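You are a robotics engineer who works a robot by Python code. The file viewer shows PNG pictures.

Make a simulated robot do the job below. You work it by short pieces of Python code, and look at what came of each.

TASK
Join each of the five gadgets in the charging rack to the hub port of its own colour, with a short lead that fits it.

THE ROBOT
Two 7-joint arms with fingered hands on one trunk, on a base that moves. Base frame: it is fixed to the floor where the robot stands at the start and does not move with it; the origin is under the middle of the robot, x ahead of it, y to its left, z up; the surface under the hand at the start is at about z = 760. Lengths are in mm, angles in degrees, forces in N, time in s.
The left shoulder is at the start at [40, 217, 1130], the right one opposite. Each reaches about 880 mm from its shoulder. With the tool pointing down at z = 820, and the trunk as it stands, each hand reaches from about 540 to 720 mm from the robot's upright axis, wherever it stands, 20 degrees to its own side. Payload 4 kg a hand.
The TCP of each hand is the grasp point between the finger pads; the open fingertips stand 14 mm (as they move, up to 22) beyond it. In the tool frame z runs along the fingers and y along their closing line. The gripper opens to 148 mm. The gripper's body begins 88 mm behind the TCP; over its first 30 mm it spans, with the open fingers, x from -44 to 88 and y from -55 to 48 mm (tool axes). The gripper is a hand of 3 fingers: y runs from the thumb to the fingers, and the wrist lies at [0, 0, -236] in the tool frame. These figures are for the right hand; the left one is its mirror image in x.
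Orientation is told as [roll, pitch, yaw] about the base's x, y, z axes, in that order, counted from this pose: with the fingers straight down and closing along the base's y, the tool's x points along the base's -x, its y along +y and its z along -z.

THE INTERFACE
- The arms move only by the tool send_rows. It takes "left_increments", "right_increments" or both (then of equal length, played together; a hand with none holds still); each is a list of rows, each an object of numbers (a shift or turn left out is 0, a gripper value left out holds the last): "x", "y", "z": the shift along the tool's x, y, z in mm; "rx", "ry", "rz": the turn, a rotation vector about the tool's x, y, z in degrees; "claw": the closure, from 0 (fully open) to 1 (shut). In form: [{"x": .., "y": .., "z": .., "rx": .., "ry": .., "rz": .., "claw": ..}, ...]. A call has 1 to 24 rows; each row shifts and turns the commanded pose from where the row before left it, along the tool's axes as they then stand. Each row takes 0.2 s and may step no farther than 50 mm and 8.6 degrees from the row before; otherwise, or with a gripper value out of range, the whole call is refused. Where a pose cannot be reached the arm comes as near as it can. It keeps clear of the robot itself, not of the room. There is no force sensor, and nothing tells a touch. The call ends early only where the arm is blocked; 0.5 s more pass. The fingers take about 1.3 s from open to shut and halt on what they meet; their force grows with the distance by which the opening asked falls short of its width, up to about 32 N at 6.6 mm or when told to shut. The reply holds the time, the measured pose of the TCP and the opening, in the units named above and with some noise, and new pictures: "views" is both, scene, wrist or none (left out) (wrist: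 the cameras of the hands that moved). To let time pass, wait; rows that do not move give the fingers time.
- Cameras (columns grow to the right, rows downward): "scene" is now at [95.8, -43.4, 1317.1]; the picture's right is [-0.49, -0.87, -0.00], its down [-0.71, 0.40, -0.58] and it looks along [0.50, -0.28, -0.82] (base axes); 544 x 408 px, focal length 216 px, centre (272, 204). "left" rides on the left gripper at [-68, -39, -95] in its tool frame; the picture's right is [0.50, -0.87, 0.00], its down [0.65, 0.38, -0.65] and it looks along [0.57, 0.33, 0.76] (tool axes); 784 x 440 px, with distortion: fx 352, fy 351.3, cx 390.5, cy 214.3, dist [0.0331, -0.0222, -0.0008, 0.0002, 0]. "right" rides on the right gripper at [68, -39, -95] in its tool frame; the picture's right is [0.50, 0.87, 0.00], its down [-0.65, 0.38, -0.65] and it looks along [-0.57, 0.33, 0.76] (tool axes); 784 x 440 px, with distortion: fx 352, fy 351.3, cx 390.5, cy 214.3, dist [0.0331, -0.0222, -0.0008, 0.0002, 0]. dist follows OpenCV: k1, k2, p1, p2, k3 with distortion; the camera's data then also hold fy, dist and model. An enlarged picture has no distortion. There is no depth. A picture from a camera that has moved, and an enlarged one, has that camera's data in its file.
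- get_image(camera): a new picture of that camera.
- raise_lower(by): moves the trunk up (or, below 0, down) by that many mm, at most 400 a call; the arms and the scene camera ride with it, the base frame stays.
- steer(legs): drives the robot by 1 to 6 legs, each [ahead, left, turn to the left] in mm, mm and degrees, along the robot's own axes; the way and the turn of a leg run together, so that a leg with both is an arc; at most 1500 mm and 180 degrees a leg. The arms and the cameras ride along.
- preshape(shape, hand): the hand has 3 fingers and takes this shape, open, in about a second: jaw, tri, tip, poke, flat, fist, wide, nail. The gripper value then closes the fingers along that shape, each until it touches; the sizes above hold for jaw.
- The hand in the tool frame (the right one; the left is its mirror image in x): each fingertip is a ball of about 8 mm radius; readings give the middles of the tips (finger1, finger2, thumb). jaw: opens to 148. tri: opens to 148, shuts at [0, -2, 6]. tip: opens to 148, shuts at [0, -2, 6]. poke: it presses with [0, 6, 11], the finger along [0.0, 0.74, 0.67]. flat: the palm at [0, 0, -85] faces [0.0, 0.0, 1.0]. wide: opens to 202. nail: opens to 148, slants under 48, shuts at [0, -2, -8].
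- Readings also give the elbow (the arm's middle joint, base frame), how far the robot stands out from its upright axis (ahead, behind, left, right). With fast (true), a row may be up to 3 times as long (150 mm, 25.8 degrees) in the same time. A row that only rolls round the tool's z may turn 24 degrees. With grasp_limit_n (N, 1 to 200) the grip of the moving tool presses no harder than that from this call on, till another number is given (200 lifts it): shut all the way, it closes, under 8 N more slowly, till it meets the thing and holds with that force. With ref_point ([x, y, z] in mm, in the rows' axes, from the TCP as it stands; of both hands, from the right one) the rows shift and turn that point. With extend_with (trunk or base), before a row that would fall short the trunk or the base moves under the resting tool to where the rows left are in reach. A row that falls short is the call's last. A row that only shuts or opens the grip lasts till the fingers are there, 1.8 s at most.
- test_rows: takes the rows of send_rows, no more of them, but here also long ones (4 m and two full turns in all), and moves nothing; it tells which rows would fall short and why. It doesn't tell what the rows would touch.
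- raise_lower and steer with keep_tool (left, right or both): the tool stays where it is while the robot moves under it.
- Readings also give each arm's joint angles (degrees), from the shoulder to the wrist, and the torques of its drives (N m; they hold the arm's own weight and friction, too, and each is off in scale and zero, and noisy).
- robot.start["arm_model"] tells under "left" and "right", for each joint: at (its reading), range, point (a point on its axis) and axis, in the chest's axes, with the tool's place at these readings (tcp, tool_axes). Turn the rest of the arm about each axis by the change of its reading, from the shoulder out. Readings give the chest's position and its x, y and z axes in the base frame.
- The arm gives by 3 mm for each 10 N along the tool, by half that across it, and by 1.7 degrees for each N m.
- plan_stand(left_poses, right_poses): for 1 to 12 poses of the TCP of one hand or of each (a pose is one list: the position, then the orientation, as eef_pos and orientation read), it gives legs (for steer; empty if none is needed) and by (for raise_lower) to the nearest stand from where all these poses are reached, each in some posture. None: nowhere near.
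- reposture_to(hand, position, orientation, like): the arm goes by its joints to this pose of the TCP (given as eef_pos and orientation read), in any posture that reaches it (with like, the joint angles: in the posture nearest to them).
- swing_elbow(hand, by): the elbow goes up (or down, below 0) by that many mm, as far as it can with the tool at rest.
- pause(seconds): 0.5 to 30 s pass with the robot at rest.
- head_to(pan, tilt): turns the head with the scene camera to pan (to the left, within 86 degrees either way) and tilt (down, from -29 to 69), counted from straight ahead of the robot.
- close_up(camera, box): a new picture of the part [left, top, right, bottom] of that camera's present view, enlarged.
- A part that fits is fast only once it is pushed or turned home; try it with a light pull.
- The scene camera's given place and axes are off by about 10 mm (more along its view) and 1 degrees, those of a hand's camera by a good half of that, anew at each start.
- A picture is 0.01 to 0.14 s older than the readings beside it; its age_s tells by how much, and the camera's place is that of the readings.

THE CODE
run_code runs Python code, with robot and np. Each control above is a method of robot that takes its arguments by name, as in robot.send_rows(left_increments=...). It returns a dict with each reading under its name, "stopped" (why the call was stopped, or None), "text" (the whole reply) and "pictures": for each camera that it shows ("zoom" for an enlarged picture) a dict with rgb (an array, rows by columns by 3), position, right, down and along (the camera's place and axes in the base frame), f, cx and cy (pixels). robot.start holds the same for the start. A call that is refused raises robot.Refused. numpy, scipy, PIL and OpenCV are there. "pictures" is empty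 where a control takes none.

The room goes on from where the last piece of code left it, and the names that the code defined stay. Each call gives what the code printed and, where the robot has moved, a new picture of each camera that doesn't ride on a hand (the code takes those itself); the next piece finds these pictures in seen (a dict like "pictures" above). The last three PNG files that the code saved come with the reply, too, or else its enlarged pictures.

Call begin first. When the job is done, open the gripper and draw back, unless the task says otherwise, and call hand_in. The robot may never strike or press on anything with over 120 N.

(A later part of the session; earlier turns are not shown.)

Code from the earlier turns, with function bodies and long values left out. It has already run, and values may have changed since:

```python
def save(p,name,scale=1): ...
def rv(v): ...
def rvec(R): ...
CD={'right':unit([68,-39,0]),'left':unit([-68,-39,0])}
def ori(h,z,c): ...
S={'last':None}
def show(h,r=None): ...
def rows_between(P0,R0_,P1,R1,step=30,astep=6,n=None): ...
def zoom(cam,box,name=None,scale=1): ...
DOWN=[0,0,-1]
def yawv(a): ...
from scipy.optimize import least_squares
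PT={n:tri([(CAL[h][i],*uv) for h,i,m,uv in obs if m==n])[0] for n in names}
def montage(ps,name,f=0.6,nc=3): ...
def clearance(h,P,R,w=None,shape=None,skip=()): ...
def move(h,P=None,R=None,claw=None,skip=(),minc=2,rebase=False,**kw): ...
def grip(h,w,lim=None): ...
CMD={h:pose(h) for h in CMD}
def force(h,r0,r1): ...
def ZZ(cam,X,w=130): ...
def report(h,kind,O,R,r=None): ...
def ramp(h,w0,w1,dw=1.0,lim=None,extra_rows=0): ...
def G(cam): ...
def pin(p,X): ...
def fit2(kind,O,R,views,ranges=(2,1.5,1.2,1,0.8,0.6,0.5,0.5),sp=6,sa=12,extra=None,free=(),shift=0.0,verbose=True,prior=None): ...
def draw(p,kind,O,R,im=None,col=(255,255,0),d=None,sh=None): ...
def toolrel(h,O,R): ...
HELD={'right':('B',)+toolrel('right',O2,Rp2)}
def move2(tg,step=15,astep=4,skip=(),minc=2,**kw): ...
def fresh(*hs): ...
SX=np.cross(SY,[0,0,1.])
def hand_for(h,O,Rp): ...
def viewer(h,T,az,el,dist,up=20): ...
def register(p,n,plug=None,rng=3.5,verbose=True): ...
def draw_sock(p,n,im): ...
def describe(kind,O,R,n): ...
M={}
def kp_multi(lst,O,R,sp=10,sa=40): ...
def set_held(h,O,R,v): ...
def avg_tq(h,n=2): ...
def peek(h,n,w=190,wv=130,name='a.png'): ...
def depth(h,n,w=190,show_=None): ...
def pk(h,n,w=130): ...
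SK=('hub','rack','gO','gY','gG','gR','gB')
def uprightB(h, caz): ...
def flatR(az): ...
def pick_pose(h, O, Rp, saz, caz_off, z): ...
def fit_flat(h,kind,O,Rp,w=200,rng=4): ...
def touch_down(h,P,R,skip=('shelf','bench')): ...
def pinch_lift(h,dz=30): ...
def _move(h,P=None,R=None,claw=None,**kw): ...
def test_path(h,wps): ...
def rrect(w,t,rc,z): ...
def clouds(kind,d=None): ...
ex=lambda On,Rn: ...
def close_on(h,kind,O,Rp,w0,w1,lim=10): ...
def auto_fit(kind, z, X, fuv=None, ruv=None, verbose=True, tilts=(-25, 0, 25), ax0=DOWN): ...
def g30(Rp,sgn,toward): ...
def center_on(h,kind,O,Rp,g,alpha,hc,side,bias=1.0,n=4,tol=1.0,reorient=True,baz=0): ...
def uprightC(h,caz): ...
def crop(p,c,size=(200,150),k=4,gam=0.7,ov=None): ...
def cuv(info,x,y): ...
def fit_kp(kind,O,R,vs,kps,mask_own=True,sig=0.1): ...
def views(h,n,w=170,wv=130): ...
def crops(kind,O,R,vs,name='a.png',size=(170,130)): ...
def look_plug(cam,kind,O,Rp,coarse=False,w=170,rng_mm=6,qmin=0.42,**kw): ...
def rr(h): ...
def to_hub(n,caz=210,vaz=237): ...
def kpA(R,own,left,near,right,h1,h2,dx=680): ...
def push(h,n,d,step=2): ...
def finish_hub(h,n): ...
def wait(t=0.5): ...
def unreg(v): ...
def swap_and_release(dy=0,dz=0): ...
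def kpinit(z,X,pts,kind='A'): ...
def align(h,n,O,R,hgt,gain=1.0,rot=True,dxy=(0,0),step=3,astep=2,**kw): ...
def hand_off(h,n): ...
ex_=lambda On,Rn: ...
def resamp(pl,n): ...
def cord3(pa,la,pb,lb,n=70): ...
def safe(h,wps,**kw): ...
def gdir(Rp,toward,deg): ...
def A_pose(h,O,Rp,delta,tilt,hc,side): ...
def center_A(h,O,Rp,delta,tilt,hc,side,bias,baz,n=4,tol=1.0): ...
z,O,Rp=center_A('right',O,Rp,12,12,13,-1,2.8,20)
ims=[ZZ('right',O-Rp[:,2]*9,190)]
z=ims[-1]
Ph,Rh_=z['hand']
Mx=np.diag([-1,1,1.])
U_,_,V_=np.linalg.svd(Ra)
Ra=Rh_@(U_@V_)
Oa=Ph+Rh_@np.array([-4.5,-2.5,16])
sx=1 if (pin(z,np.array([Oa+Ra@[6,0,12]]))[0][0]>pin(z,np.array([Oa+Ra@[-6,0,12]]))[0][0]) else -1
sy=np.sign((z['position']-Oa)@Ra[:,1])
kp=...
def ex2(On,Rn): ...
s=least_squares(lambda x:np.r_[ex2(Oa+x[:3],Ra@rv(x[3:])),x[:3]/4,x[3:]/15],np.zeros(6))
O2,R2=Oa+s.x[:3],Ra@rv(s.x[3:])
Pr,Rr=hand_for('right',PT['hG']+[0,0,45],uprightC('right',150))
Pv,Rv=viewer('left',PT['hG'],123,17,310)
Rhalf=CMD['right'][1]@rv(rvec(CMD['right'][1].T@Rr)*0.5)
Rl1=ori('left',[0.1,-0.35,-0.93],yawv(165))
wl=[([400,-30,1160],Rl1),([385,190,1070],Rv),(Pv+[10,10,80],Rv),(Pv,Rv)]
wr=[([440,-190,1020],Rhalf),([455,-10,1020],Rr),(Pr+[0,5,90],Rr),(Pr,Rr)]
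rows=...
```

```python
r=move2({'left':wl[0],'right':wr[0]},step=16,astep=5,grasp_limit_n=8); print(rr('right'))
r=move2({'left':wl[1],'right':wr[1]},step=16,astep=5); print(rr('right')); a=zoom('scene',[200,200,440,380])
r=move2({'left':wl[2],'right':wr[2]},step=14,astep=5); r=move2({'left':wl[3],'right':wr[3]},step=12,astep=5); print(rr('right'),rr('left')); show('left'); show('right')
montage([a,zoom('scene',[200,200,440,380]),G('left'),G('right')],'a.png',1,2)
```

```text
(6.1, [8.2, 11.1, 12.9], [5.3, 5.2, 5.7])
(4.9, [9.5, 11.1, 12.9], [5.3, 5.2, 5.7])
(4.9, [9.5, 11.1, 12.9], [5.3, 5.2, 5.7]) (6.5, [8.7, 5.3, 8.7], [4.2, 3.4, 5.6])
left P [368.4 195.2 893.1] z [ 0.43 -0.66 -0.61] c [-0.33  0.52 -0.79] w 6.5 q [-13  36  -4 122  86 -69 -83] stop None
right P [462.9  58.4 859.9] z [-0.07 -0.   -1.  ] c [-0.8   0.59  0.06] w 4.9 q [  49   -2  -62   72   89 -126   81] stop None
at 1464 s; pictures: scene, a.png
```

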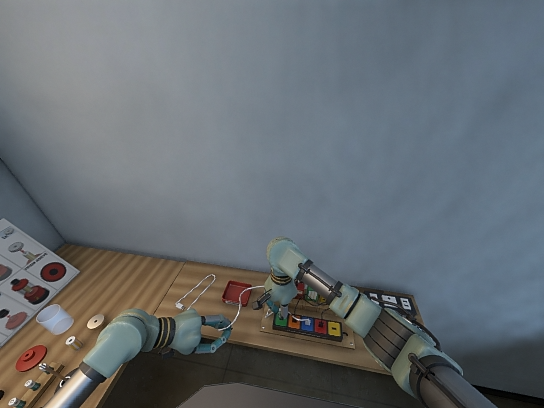

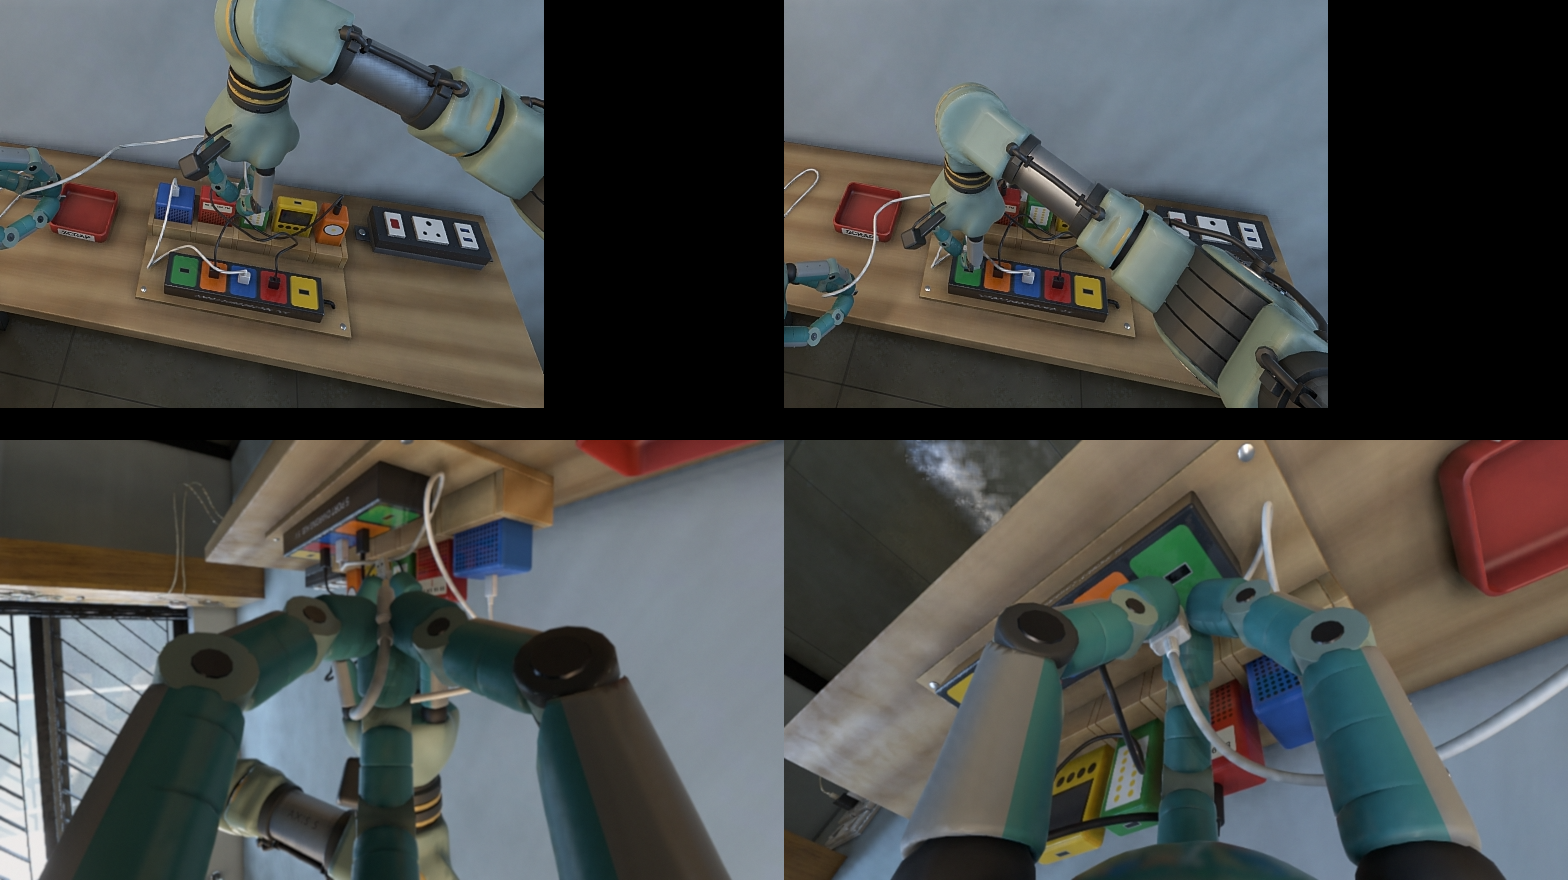

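```python
r=move('right',CMD['right'][0]+[0,0,-23],step=6,skip=SK); wait(0.5); print(rr('right'))
vs,O,Rp=views('right','hG',200); describe('A',O,Rp,'hG'); crops('A',O,Rp,vs); montage([draw_sock(v,'hG',draw(v,'A',O,Rp)) for v in vs],'b.png',1,2)
```

```text
(4.9, [9.5, 11.1, 12.9], [5.3, 5.2, 5.7])
reg hG [0.41 0.32] score 88.7 n 13
reg hG [0.34 0.31] score 8.0 n 159
tip-socket [-2.74  1.73  9.98] lean(x,y) [ 0.  -0.1] yaw 0.1
at 1466 s; pictures: scene, a.png, b.png
```

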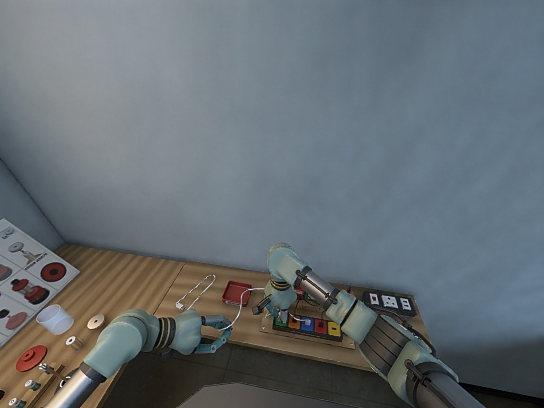

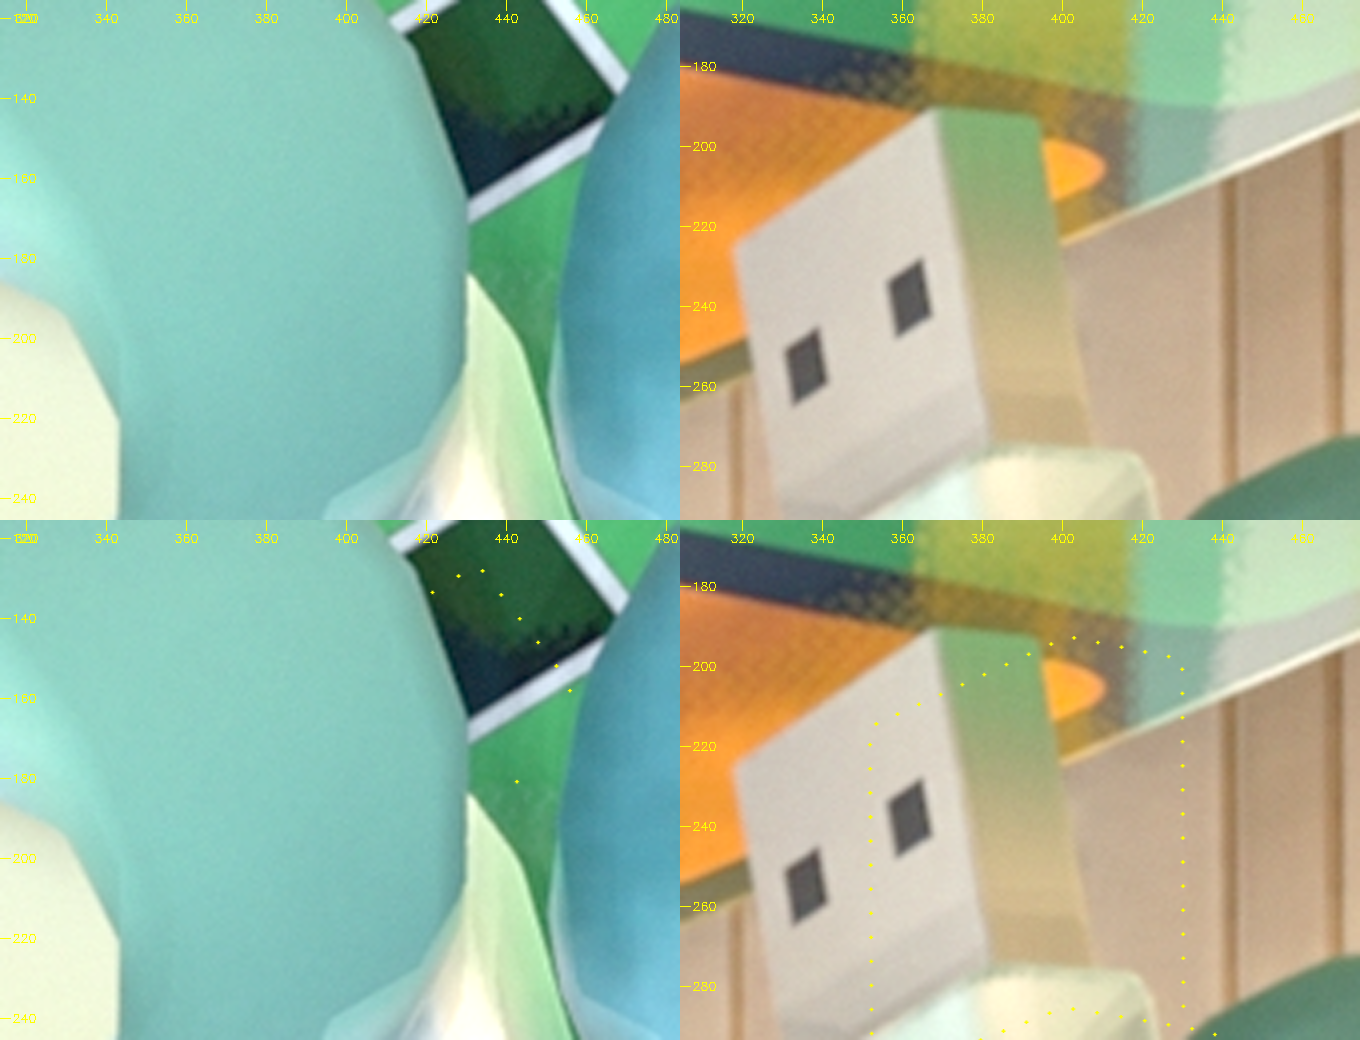

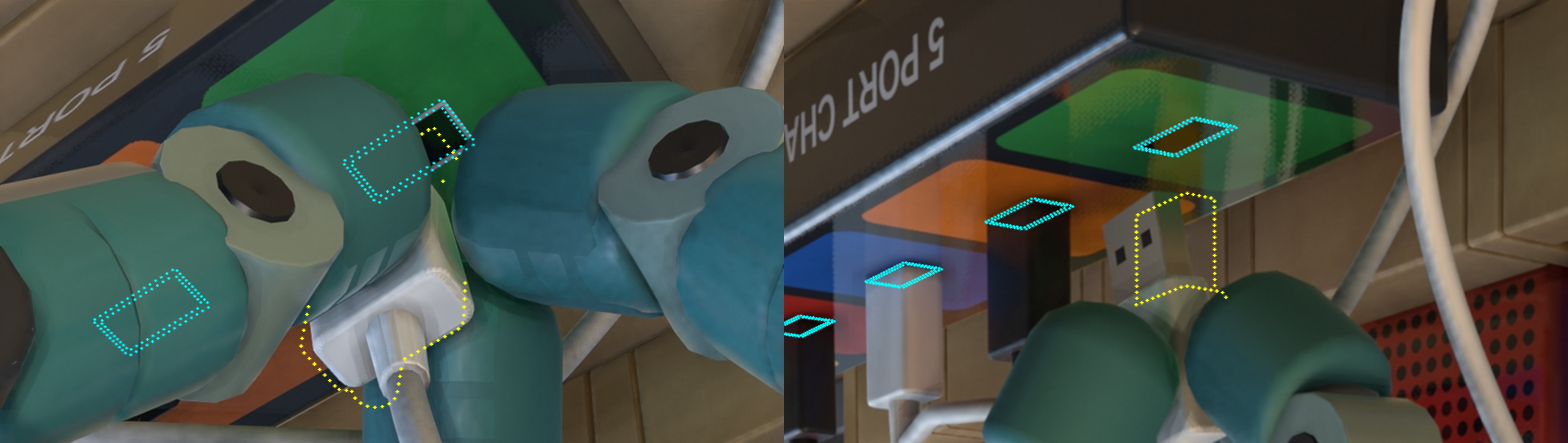

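```python
grip('right',2,11); wait(0.5); print(rr('right'))
vs,O,Rp=views('right','hG',200); describe('A',O,Rp,'hG'); crops('A',O,Rp,vs); montage([draw_sock(v,'hG',draw(v,'A',O,Rp)) for v in vs],'b.png',1,2)
```

```text
(4.2, [5.8, 10.3, 9.5], [3.9, 6.3, 6.2])
reg hG [0.71 0.11] score 74.6 n 13
reg hG [0.31 0.28] score 8.0 n 159
tip-socket [-2.64  1.29 10.15] lean(x,y) [ 0.  -0.1] yaw 0.1
at 1467 s; pictures: scene, a.png, b.png
```

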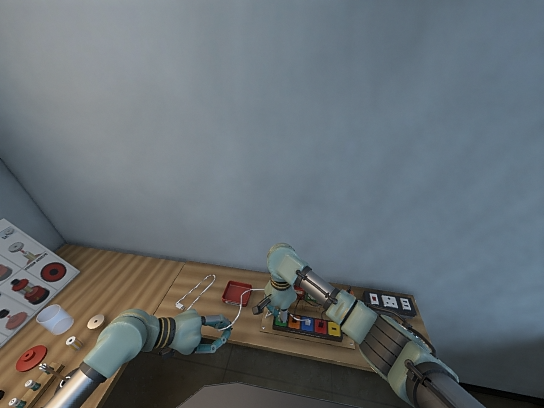

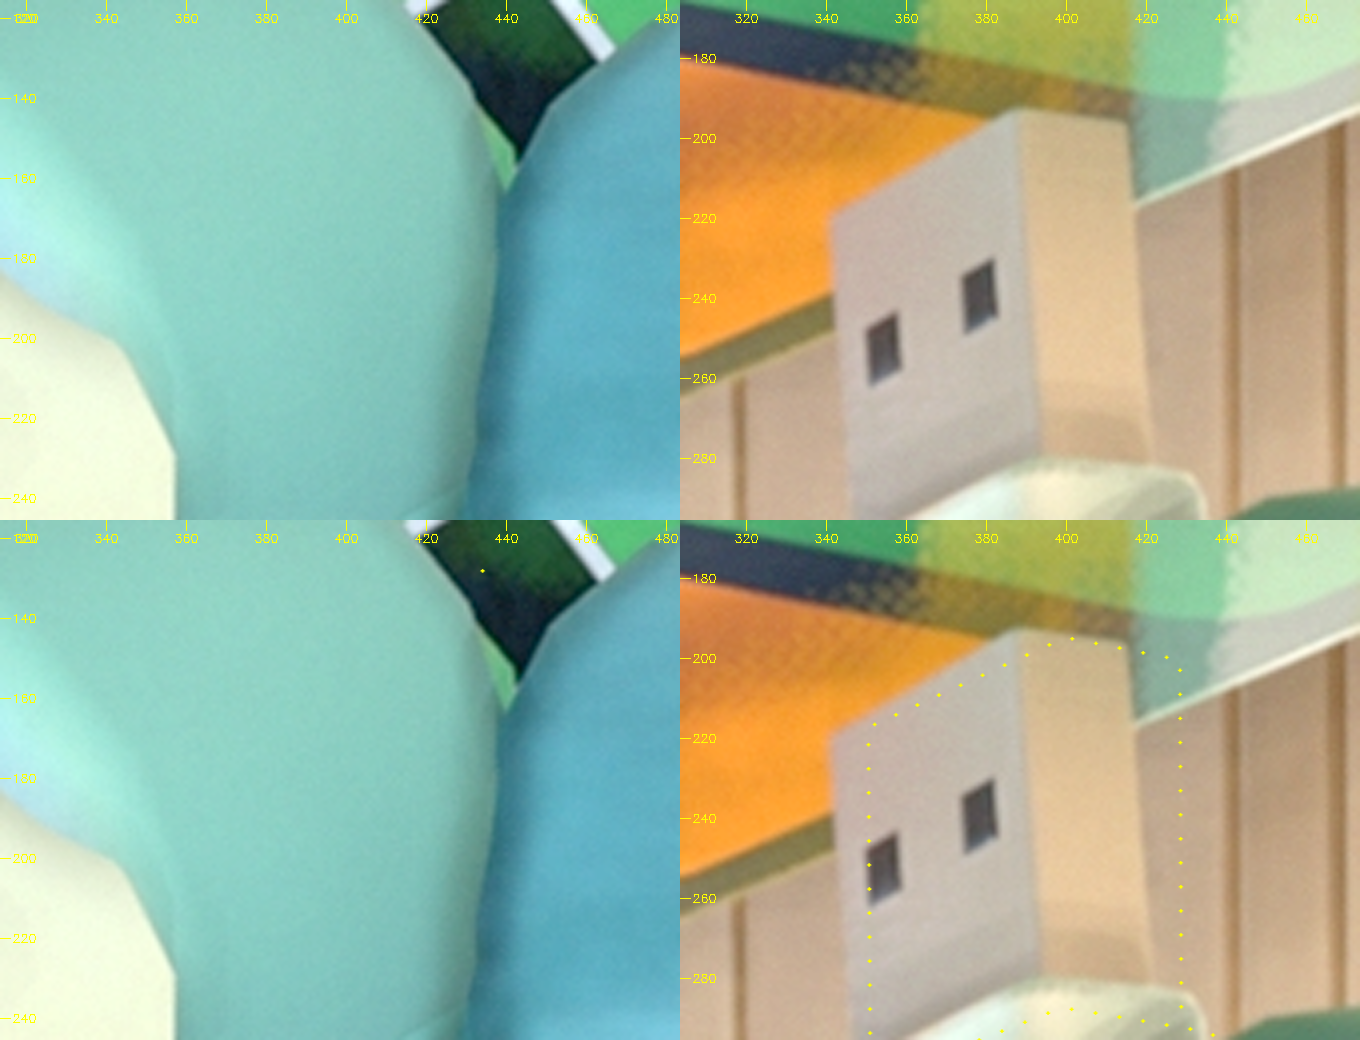

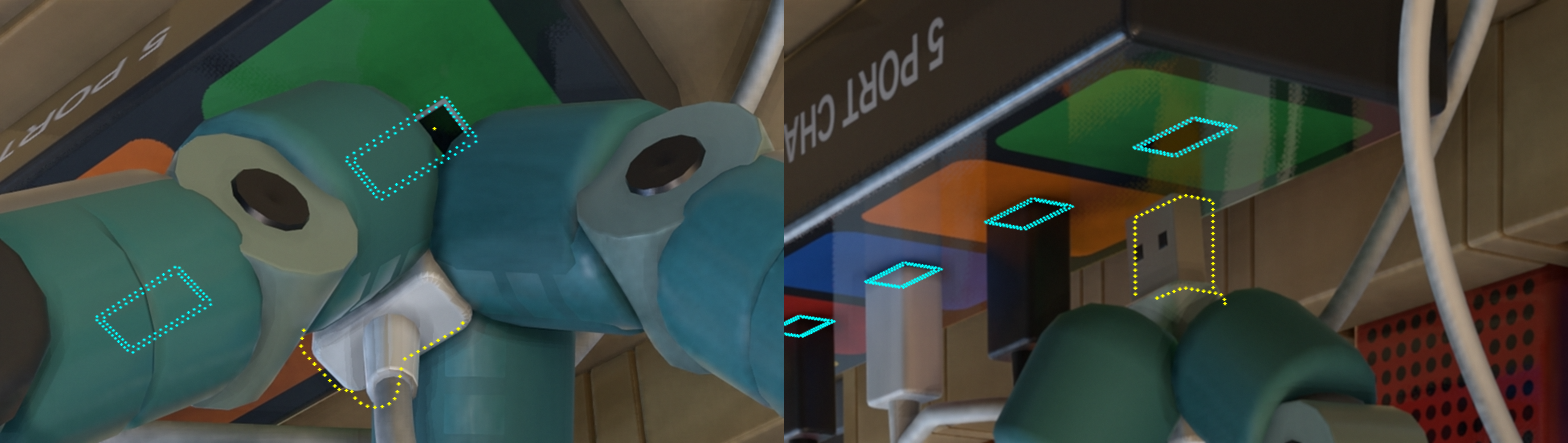

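```python
def kpA2(R,own,far,near,wide,h1,h2,ysg=1,dx=680,ownfar=None):
    sx=np.sign(R[:,0]@[0,ysg,0]); sy=np.sign(R[:,1]@[-1,0,0]); i0,i1=M['ci']
    k0=[((6*sx,2.25*sy,12),cuv(i0,*own))] if own else []
    if ownfar: k0.append(((6*sx,-2.25*sy,12),cuv(i0,*ownfar)))
    k1=[((a[0]*sx,a[1]*sy,a[2]),cuv(i1,b[0]-dx,b[1])) for a,b in [((6,-2.25,12),far),((6,2.25,12),near),((-6,2.25,12),wide),((3.05,2.25,6.8),h1),((-3.05,2.25,6.8),h2)] if b]
    return [k0,k1]
kp=kpA2(Rp,None,(1127,123),(1018,108),(830,214),(980,297),(884,350),ownfar=(515,155))
O2,R2=fit_kp('A',O,Rp,vs,kp,sig=0.07,mask_own=False); describe('A',O2,R2,'hG'); report('right','A',O2-vs[0]['reg'],R2)
crops('A',O2,R2,vs); montage([draw_sock(v,'hG',draw(v,'A',O2,R2)) for v in vs],'b.png',1,2)
```

```text
fit [(20, 47), (29, 78)] O [460.74  50.44 819.69] axis [-0.05 -0.06 -1.  ] x [-0.01  1.   -0.06]
kp res mm [-0.1  -0.1   0.17 -0.02 -0.05 -0.03 -0.08  0.14  0.03 -0.06  0.02 -0.05]
tip-socket [-3.45 -0.11  9.86] lean(x,y) [-2.8 -3.3] yaw 1.2
tips in plug frame [[13.0, 1.4, -14.1], [3.4, 9.8, -10.9], [3.5, -8.3, -11.5]] mean [  6.6   1.  -12.2] | tilt 3.5 o [-4.8 -6.5 17.3] ax [-0.05 -0.03  1.  ] x [0.6  0.8  0.06]
at 1467 s; pictures: a.png, b.png
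```

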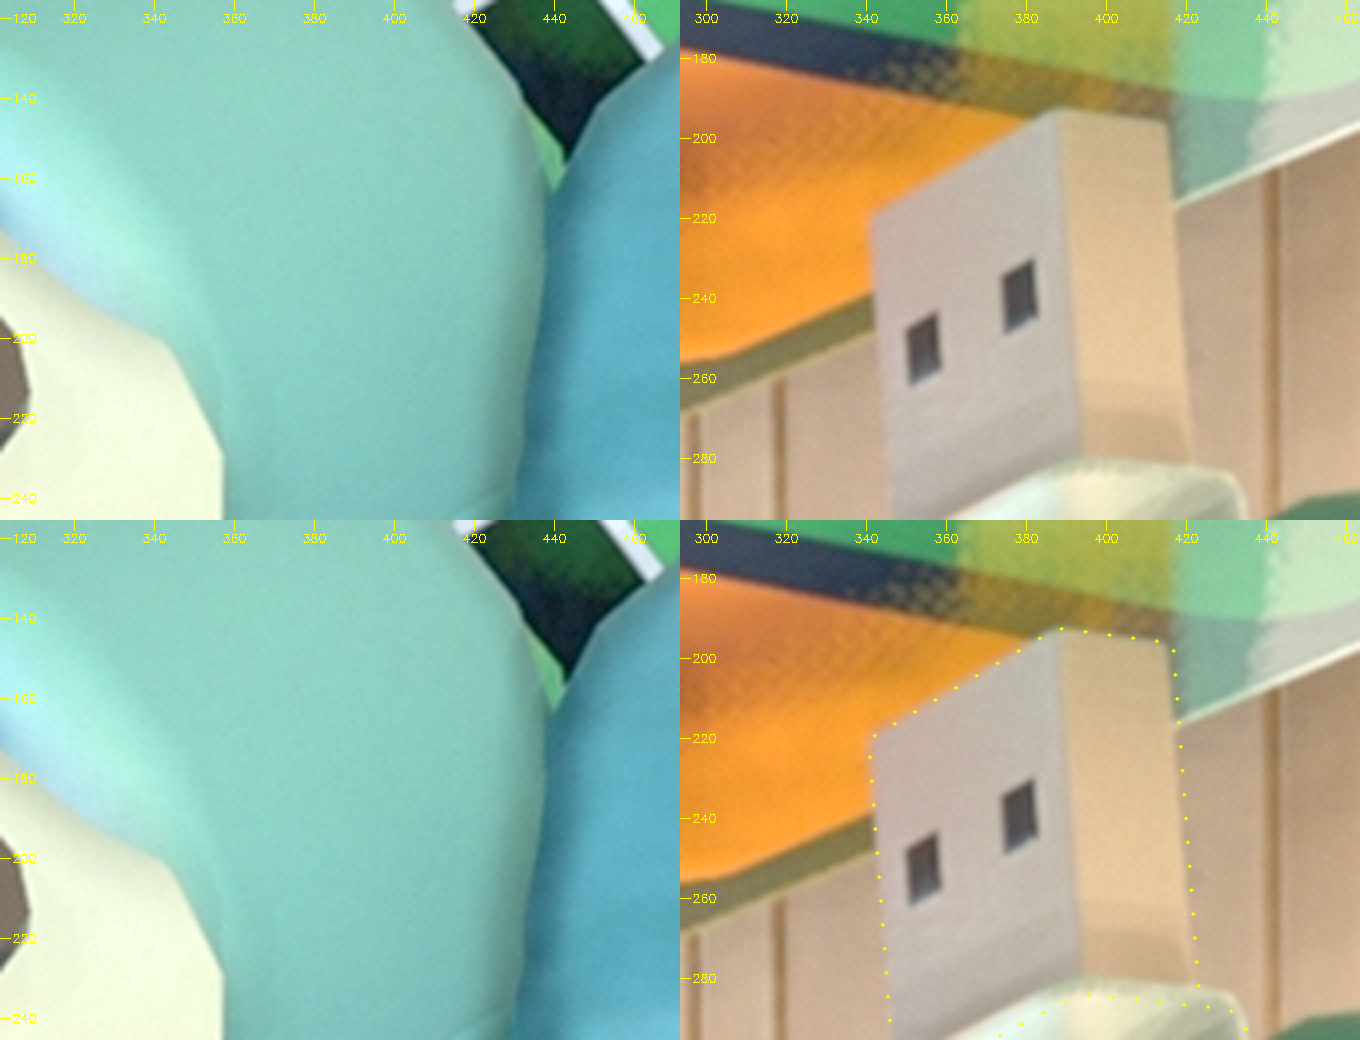

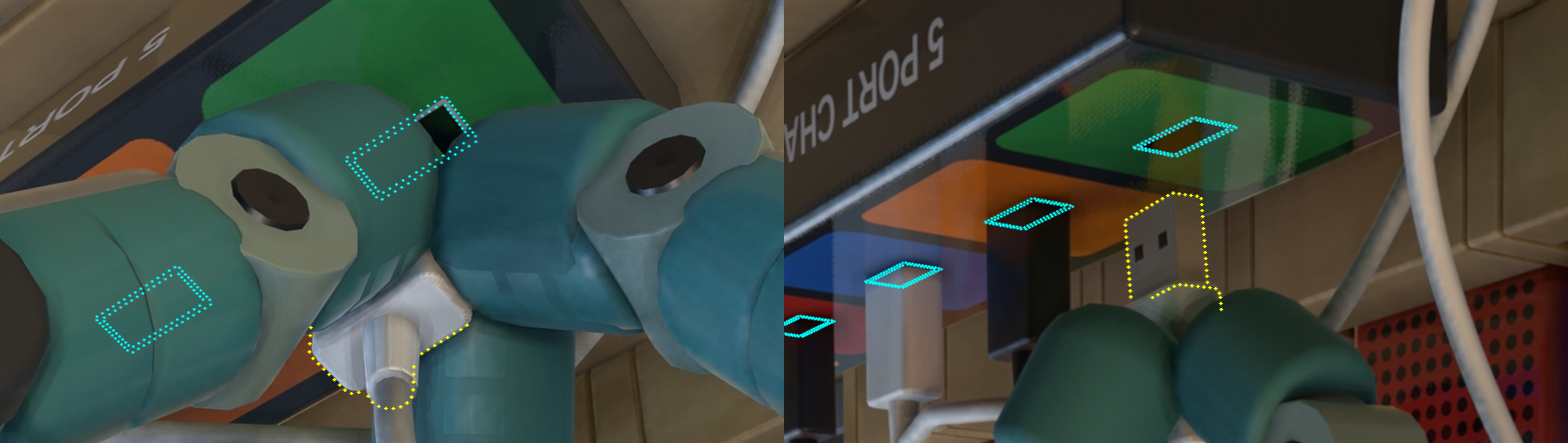

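```python
set_held('right',O2,R2,vs[0]); align('right','hG',O2,R2,2.8,astep=2.5,step=4); print(rr('right'))
vs,O,Rp=views('right','hG',200); describe('A',O,Rp,'hG'); crops('A',O,Rp,vs); montage([draw_sock(v,'hG',draw(v,'A',O,Rp)) for v in vs],'b.png',1,2)
```

```text
(4.6, [5.8, 9.1, 9.5], [3.9, 4.2, 6.2])
reg hG [-0.52 -0.61] score 84.5 n 11
reg hG [0.64 0.14] score 6.7 n 153
tip-socket [-0.07 -0.24  3.74] lean(x,y) [-0.1  0.1] yaw 0.0
at 1468 s; pictures: scene, a.png, b.png
```

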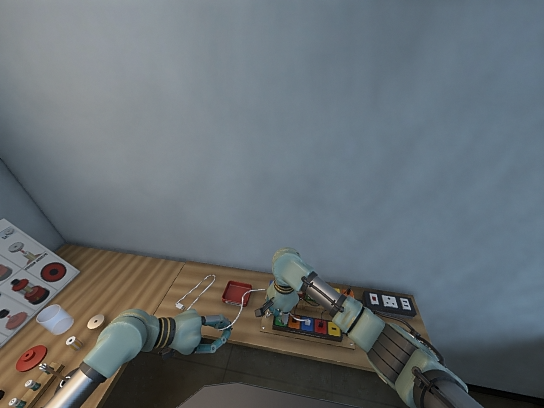

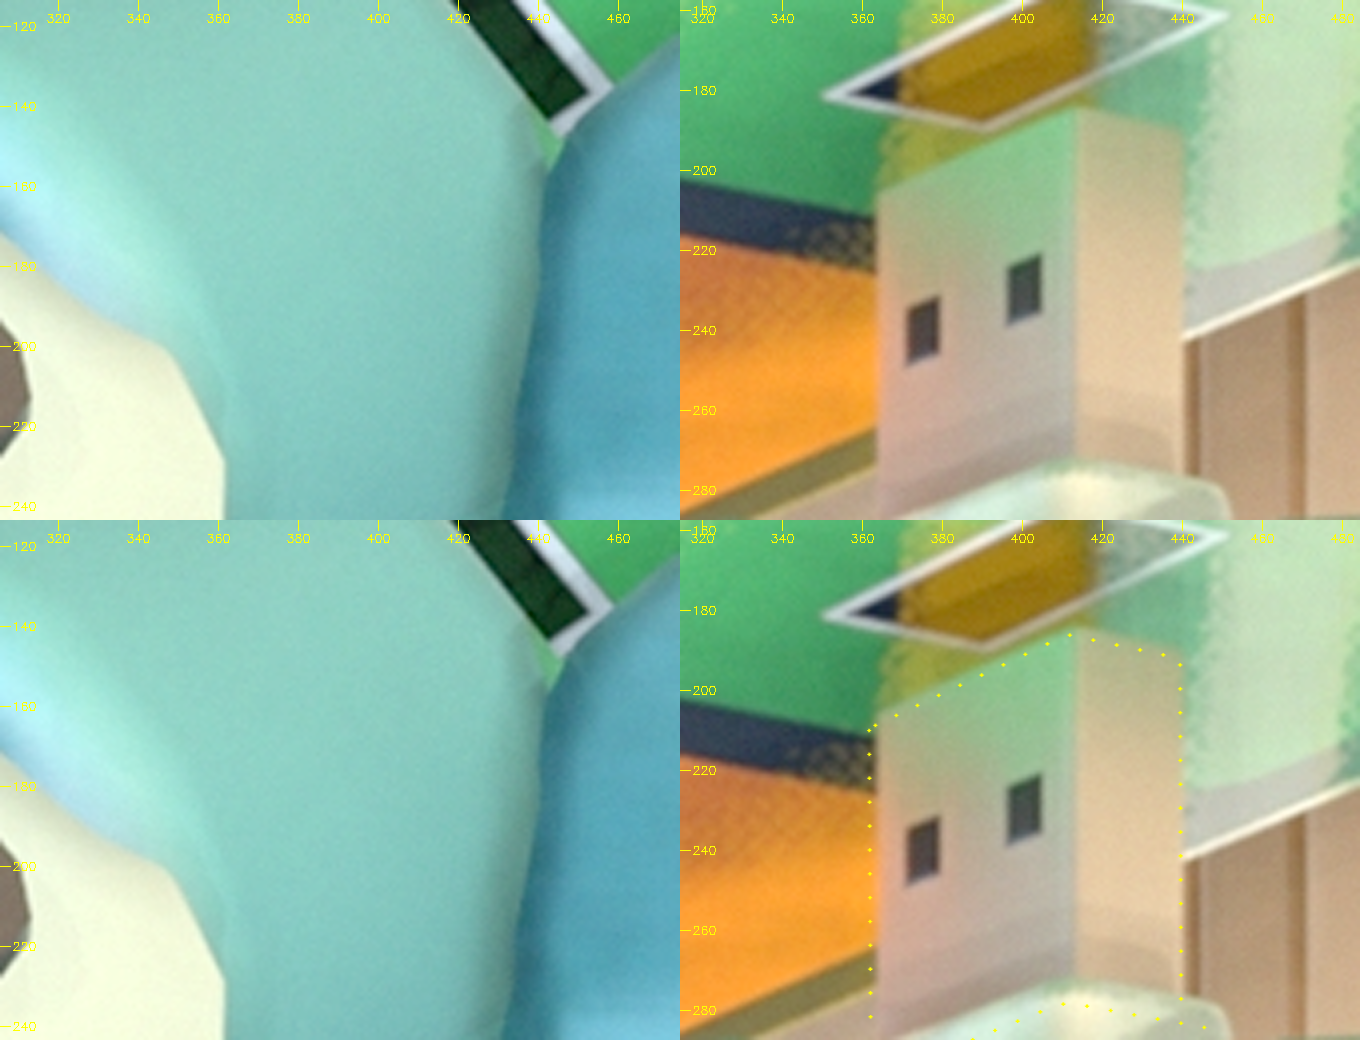

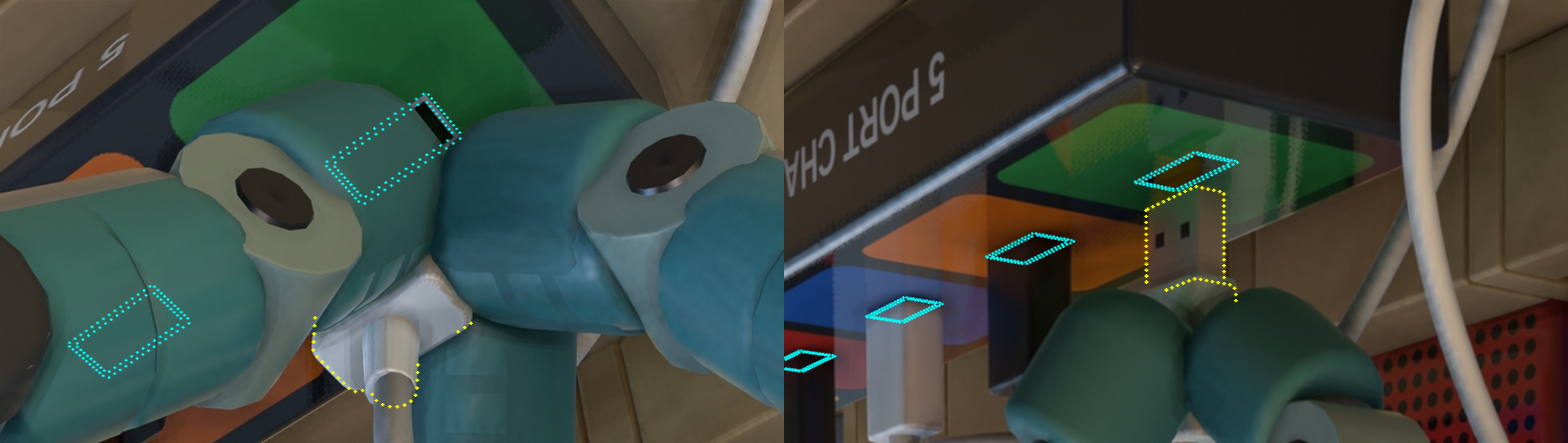

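```python
M['ref']=avg_tq('right',1)
move('right',CMD['right'][0]+[0,0.1,-2.7],step=2.7,skip=SK); F=push('right','hG',5,2.5); a,b=peek('right','hG',200,130); ims=[a,b]
if F[2]<5: F=push('right','hG',6,3); ims+=list(peek('right','hG',200,130))
montage(ims,'a.png',1,2)
```

```text
push 5 F [0.5 0.4 2.3] (4.8, [5.8, 10.0, 9.5], [3.9, 5.2, 6.2])
push 6 F [-0.7  0.7  7. ] (4.9, [5.8, 10.0, 9.5], [3.9, 5.2, 6.2])
at 1472 s; pictures: scene, a.png
```

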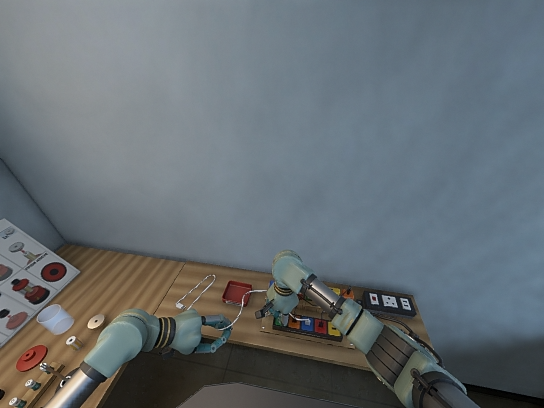

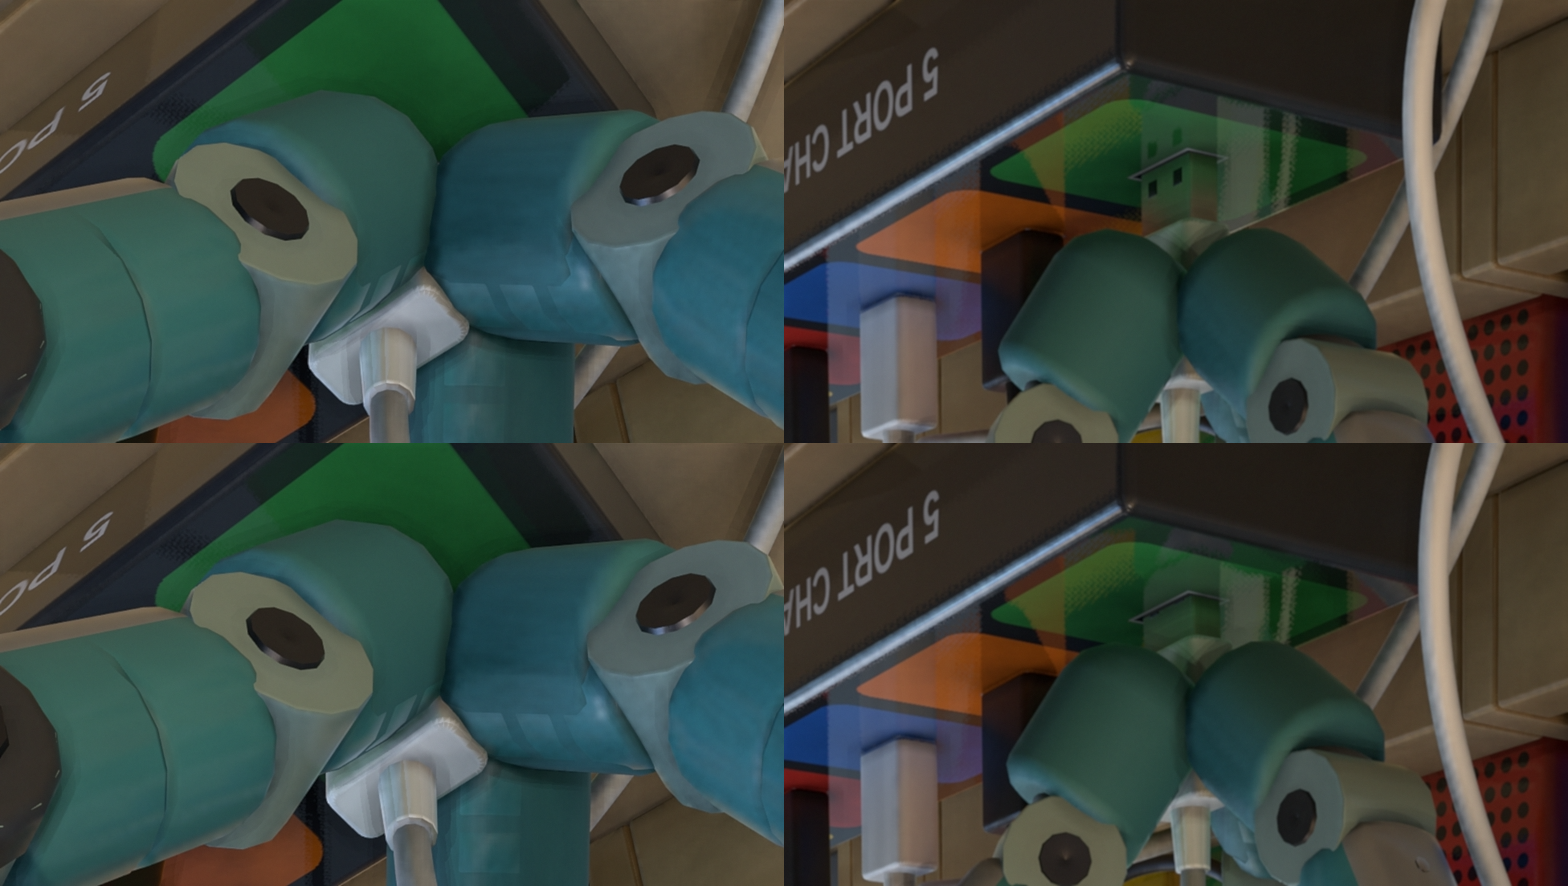

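```python
move('right',CMD['right'][0]+[0,0,-9],step=3,skip=SK,grasp_limit_n=15); F=force('right',M['ref'],avg_tq('right',1)); print(F.round(1),rr('right')); a,b=peek('right','hG',200,130)
```

```text
[-2.3  2.  16.2] (5.9, [4.3, 9.2, 9.0], [2.8, 3.3, 4.7])
at 1473 s; pictures: scene, a.png
```

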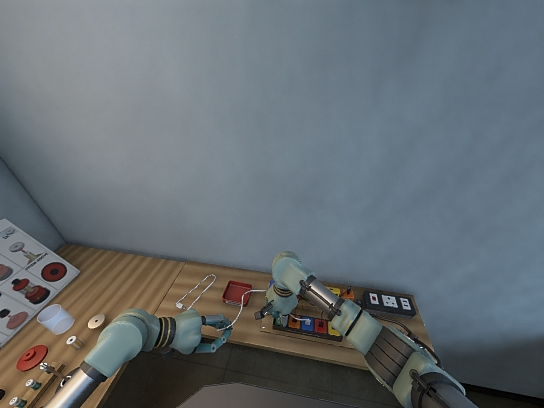

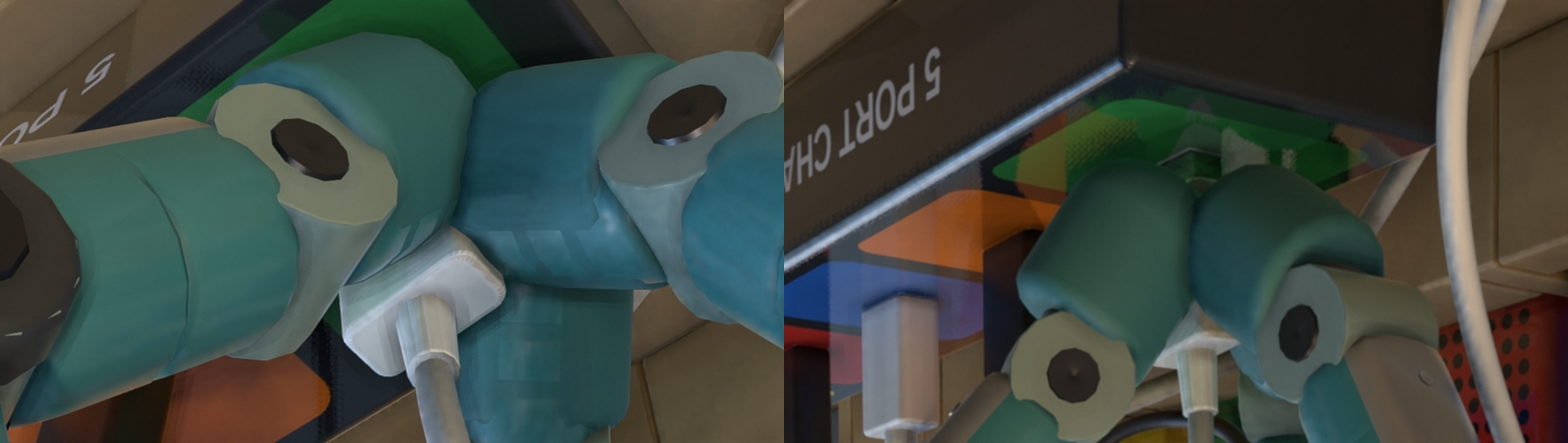

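```python
move('right',CMD['right'][0]+[-0.7,0.3,-3],step=3.2,skip=SK); F=force('right',M['ref'],avg_tq('right',1)); print(F.round(1),rr('right')); a,b=peek('right','hG',200,130)
```

```text
[-5.4  2.8 11.7] (5.4, [3.0, 7.5, 7.5], [1.5, 1.3, 4.1])
at 1474 s; pictures: scene, a.png
```

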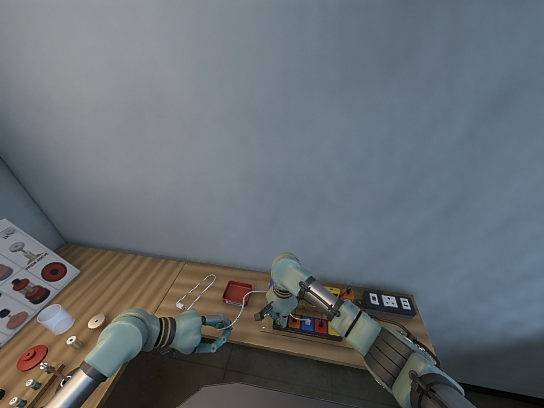

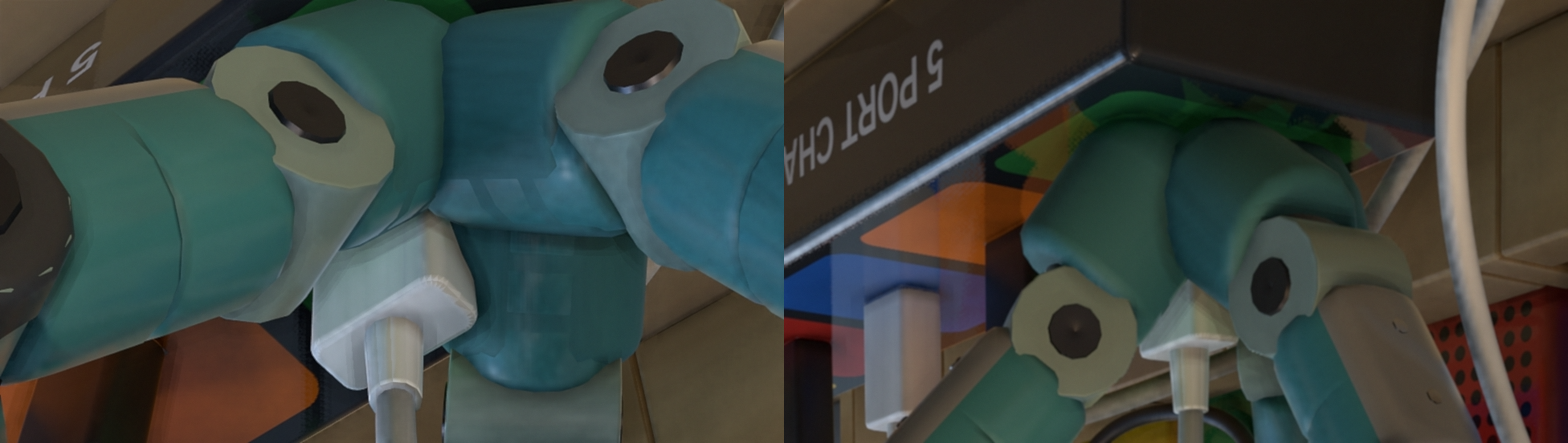

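```python
move('right',CMD['right'][0]+[0,0,4.5],step=2.5,skip=SK,grasp_limit_n=6); ramp('right',2,26,2.5)
Rv_=ori('right',DOWN,yawv(150)); Pn=PT['hG']+[0,2.5,4+14+5]
move('right',Pn,Rv_,step=3,astep=3,skip=SK); wait(0.5)
Rs=np.stack([np.cross(SX,[0,0,-1.]),SX,[0,0,-1.]],1); Os=PT['hG']+[0,0,4]
v=ZZ('right',PT['hG']+[0,0,14],200); v=register(v,'hG',('A',Os,Rs),rng=3)
ex_=lambda On,Rn:np.r_[(On-PT['hG'])[:2]/0.3,Rn[:2,2]/0.03]
O2,R2=fit2('A',Os,Rs,[v],ranges=(1.5,1,0.8,0.6,0.5),extra=ex_); report('right','A',O2-v['reg'],R2); print(O2-PT['hG'])
montage([draw_sock(v,'hG',draw(v,'A',O2,R2)),ZZ('left',PT['hG']+[0,0,14],130)],'a.png',1,2)
```

```text
reg hG [-0.55 -0.27] score 2.0 n 46
fit [(105, 165)] O [463.35  50.04 803.1 ] axis [-0.05  0.03 -1.  ] x [-0.01  1.    0.03]
tips in plug frame [[24.6, -3.0, -12.2], [-6.0, 16.5, -14.4], [-6.3, -21.6, -12.0]] mean [  4.1  -2.7 -12.9] | tilt 3.4 o [-4.  -2.2 19.1] ax [ 0.06 -0.    1.  ] x [ 0.5   0.87 -0.03]
[-0.26  0.18  5.23]
at 1480 s; pictures: scene, a.png
```

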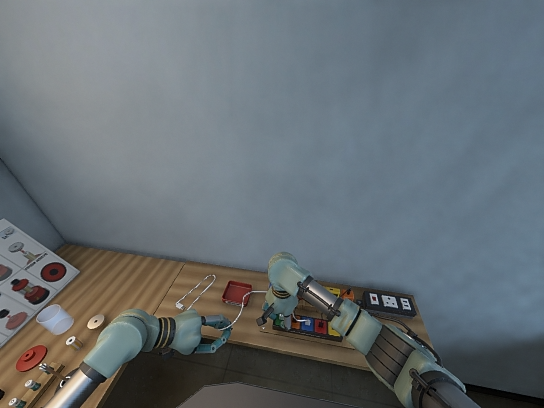

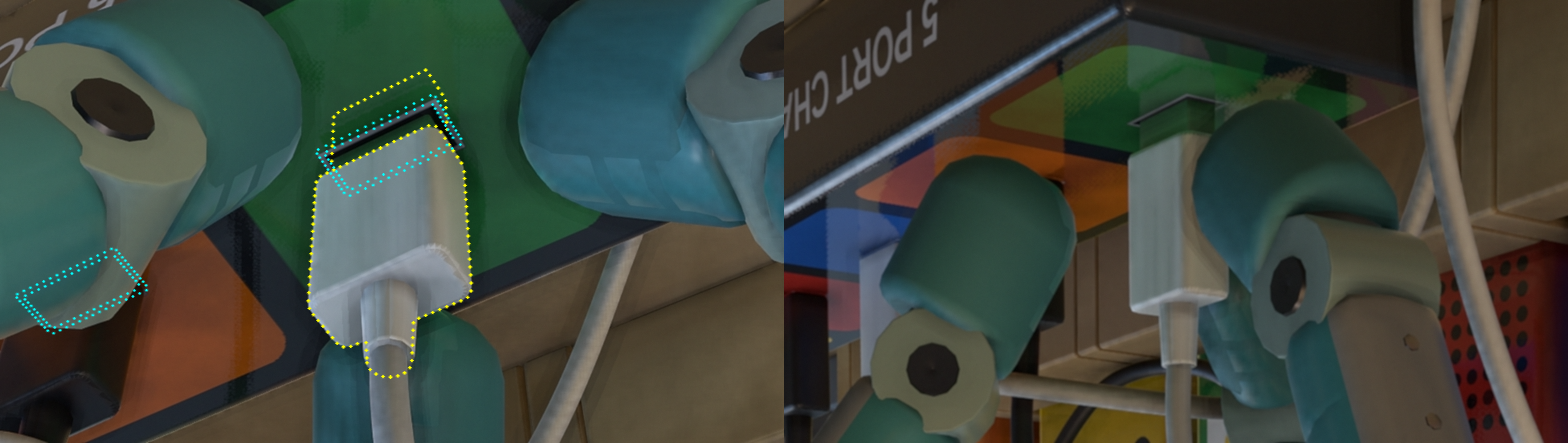

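```python
move('right',CMD['right'][0]+[2.5,-1.3,1.3],step=2,skip=SK); M['ref']=avg_tq('right',2)
ramp('right',26,14,2,lim=20); grip('right',10); grip('right',6); r=avg_tq('right',1); print(rr('right'),force('right',M['ref'],r).round(1)); a,b=peek('right','hG',200,130)
F=push('right','hG',9,3); c,d=peek('right','hG',200,130); montage([a,b,c,d],'a.png',1,2)
```

```text
(14.5, [7.5, 10.4, 9.6], [3.3, 3.6, 3.9]) [-0.9  1.5 -0.4]
push 9 F [-2.3  1.8 14.5] (14.9, [5.5, 8.9, 10.0], [0.1, 2.4, 2.8])
at 1487 s; pictures: scene, a.png
```

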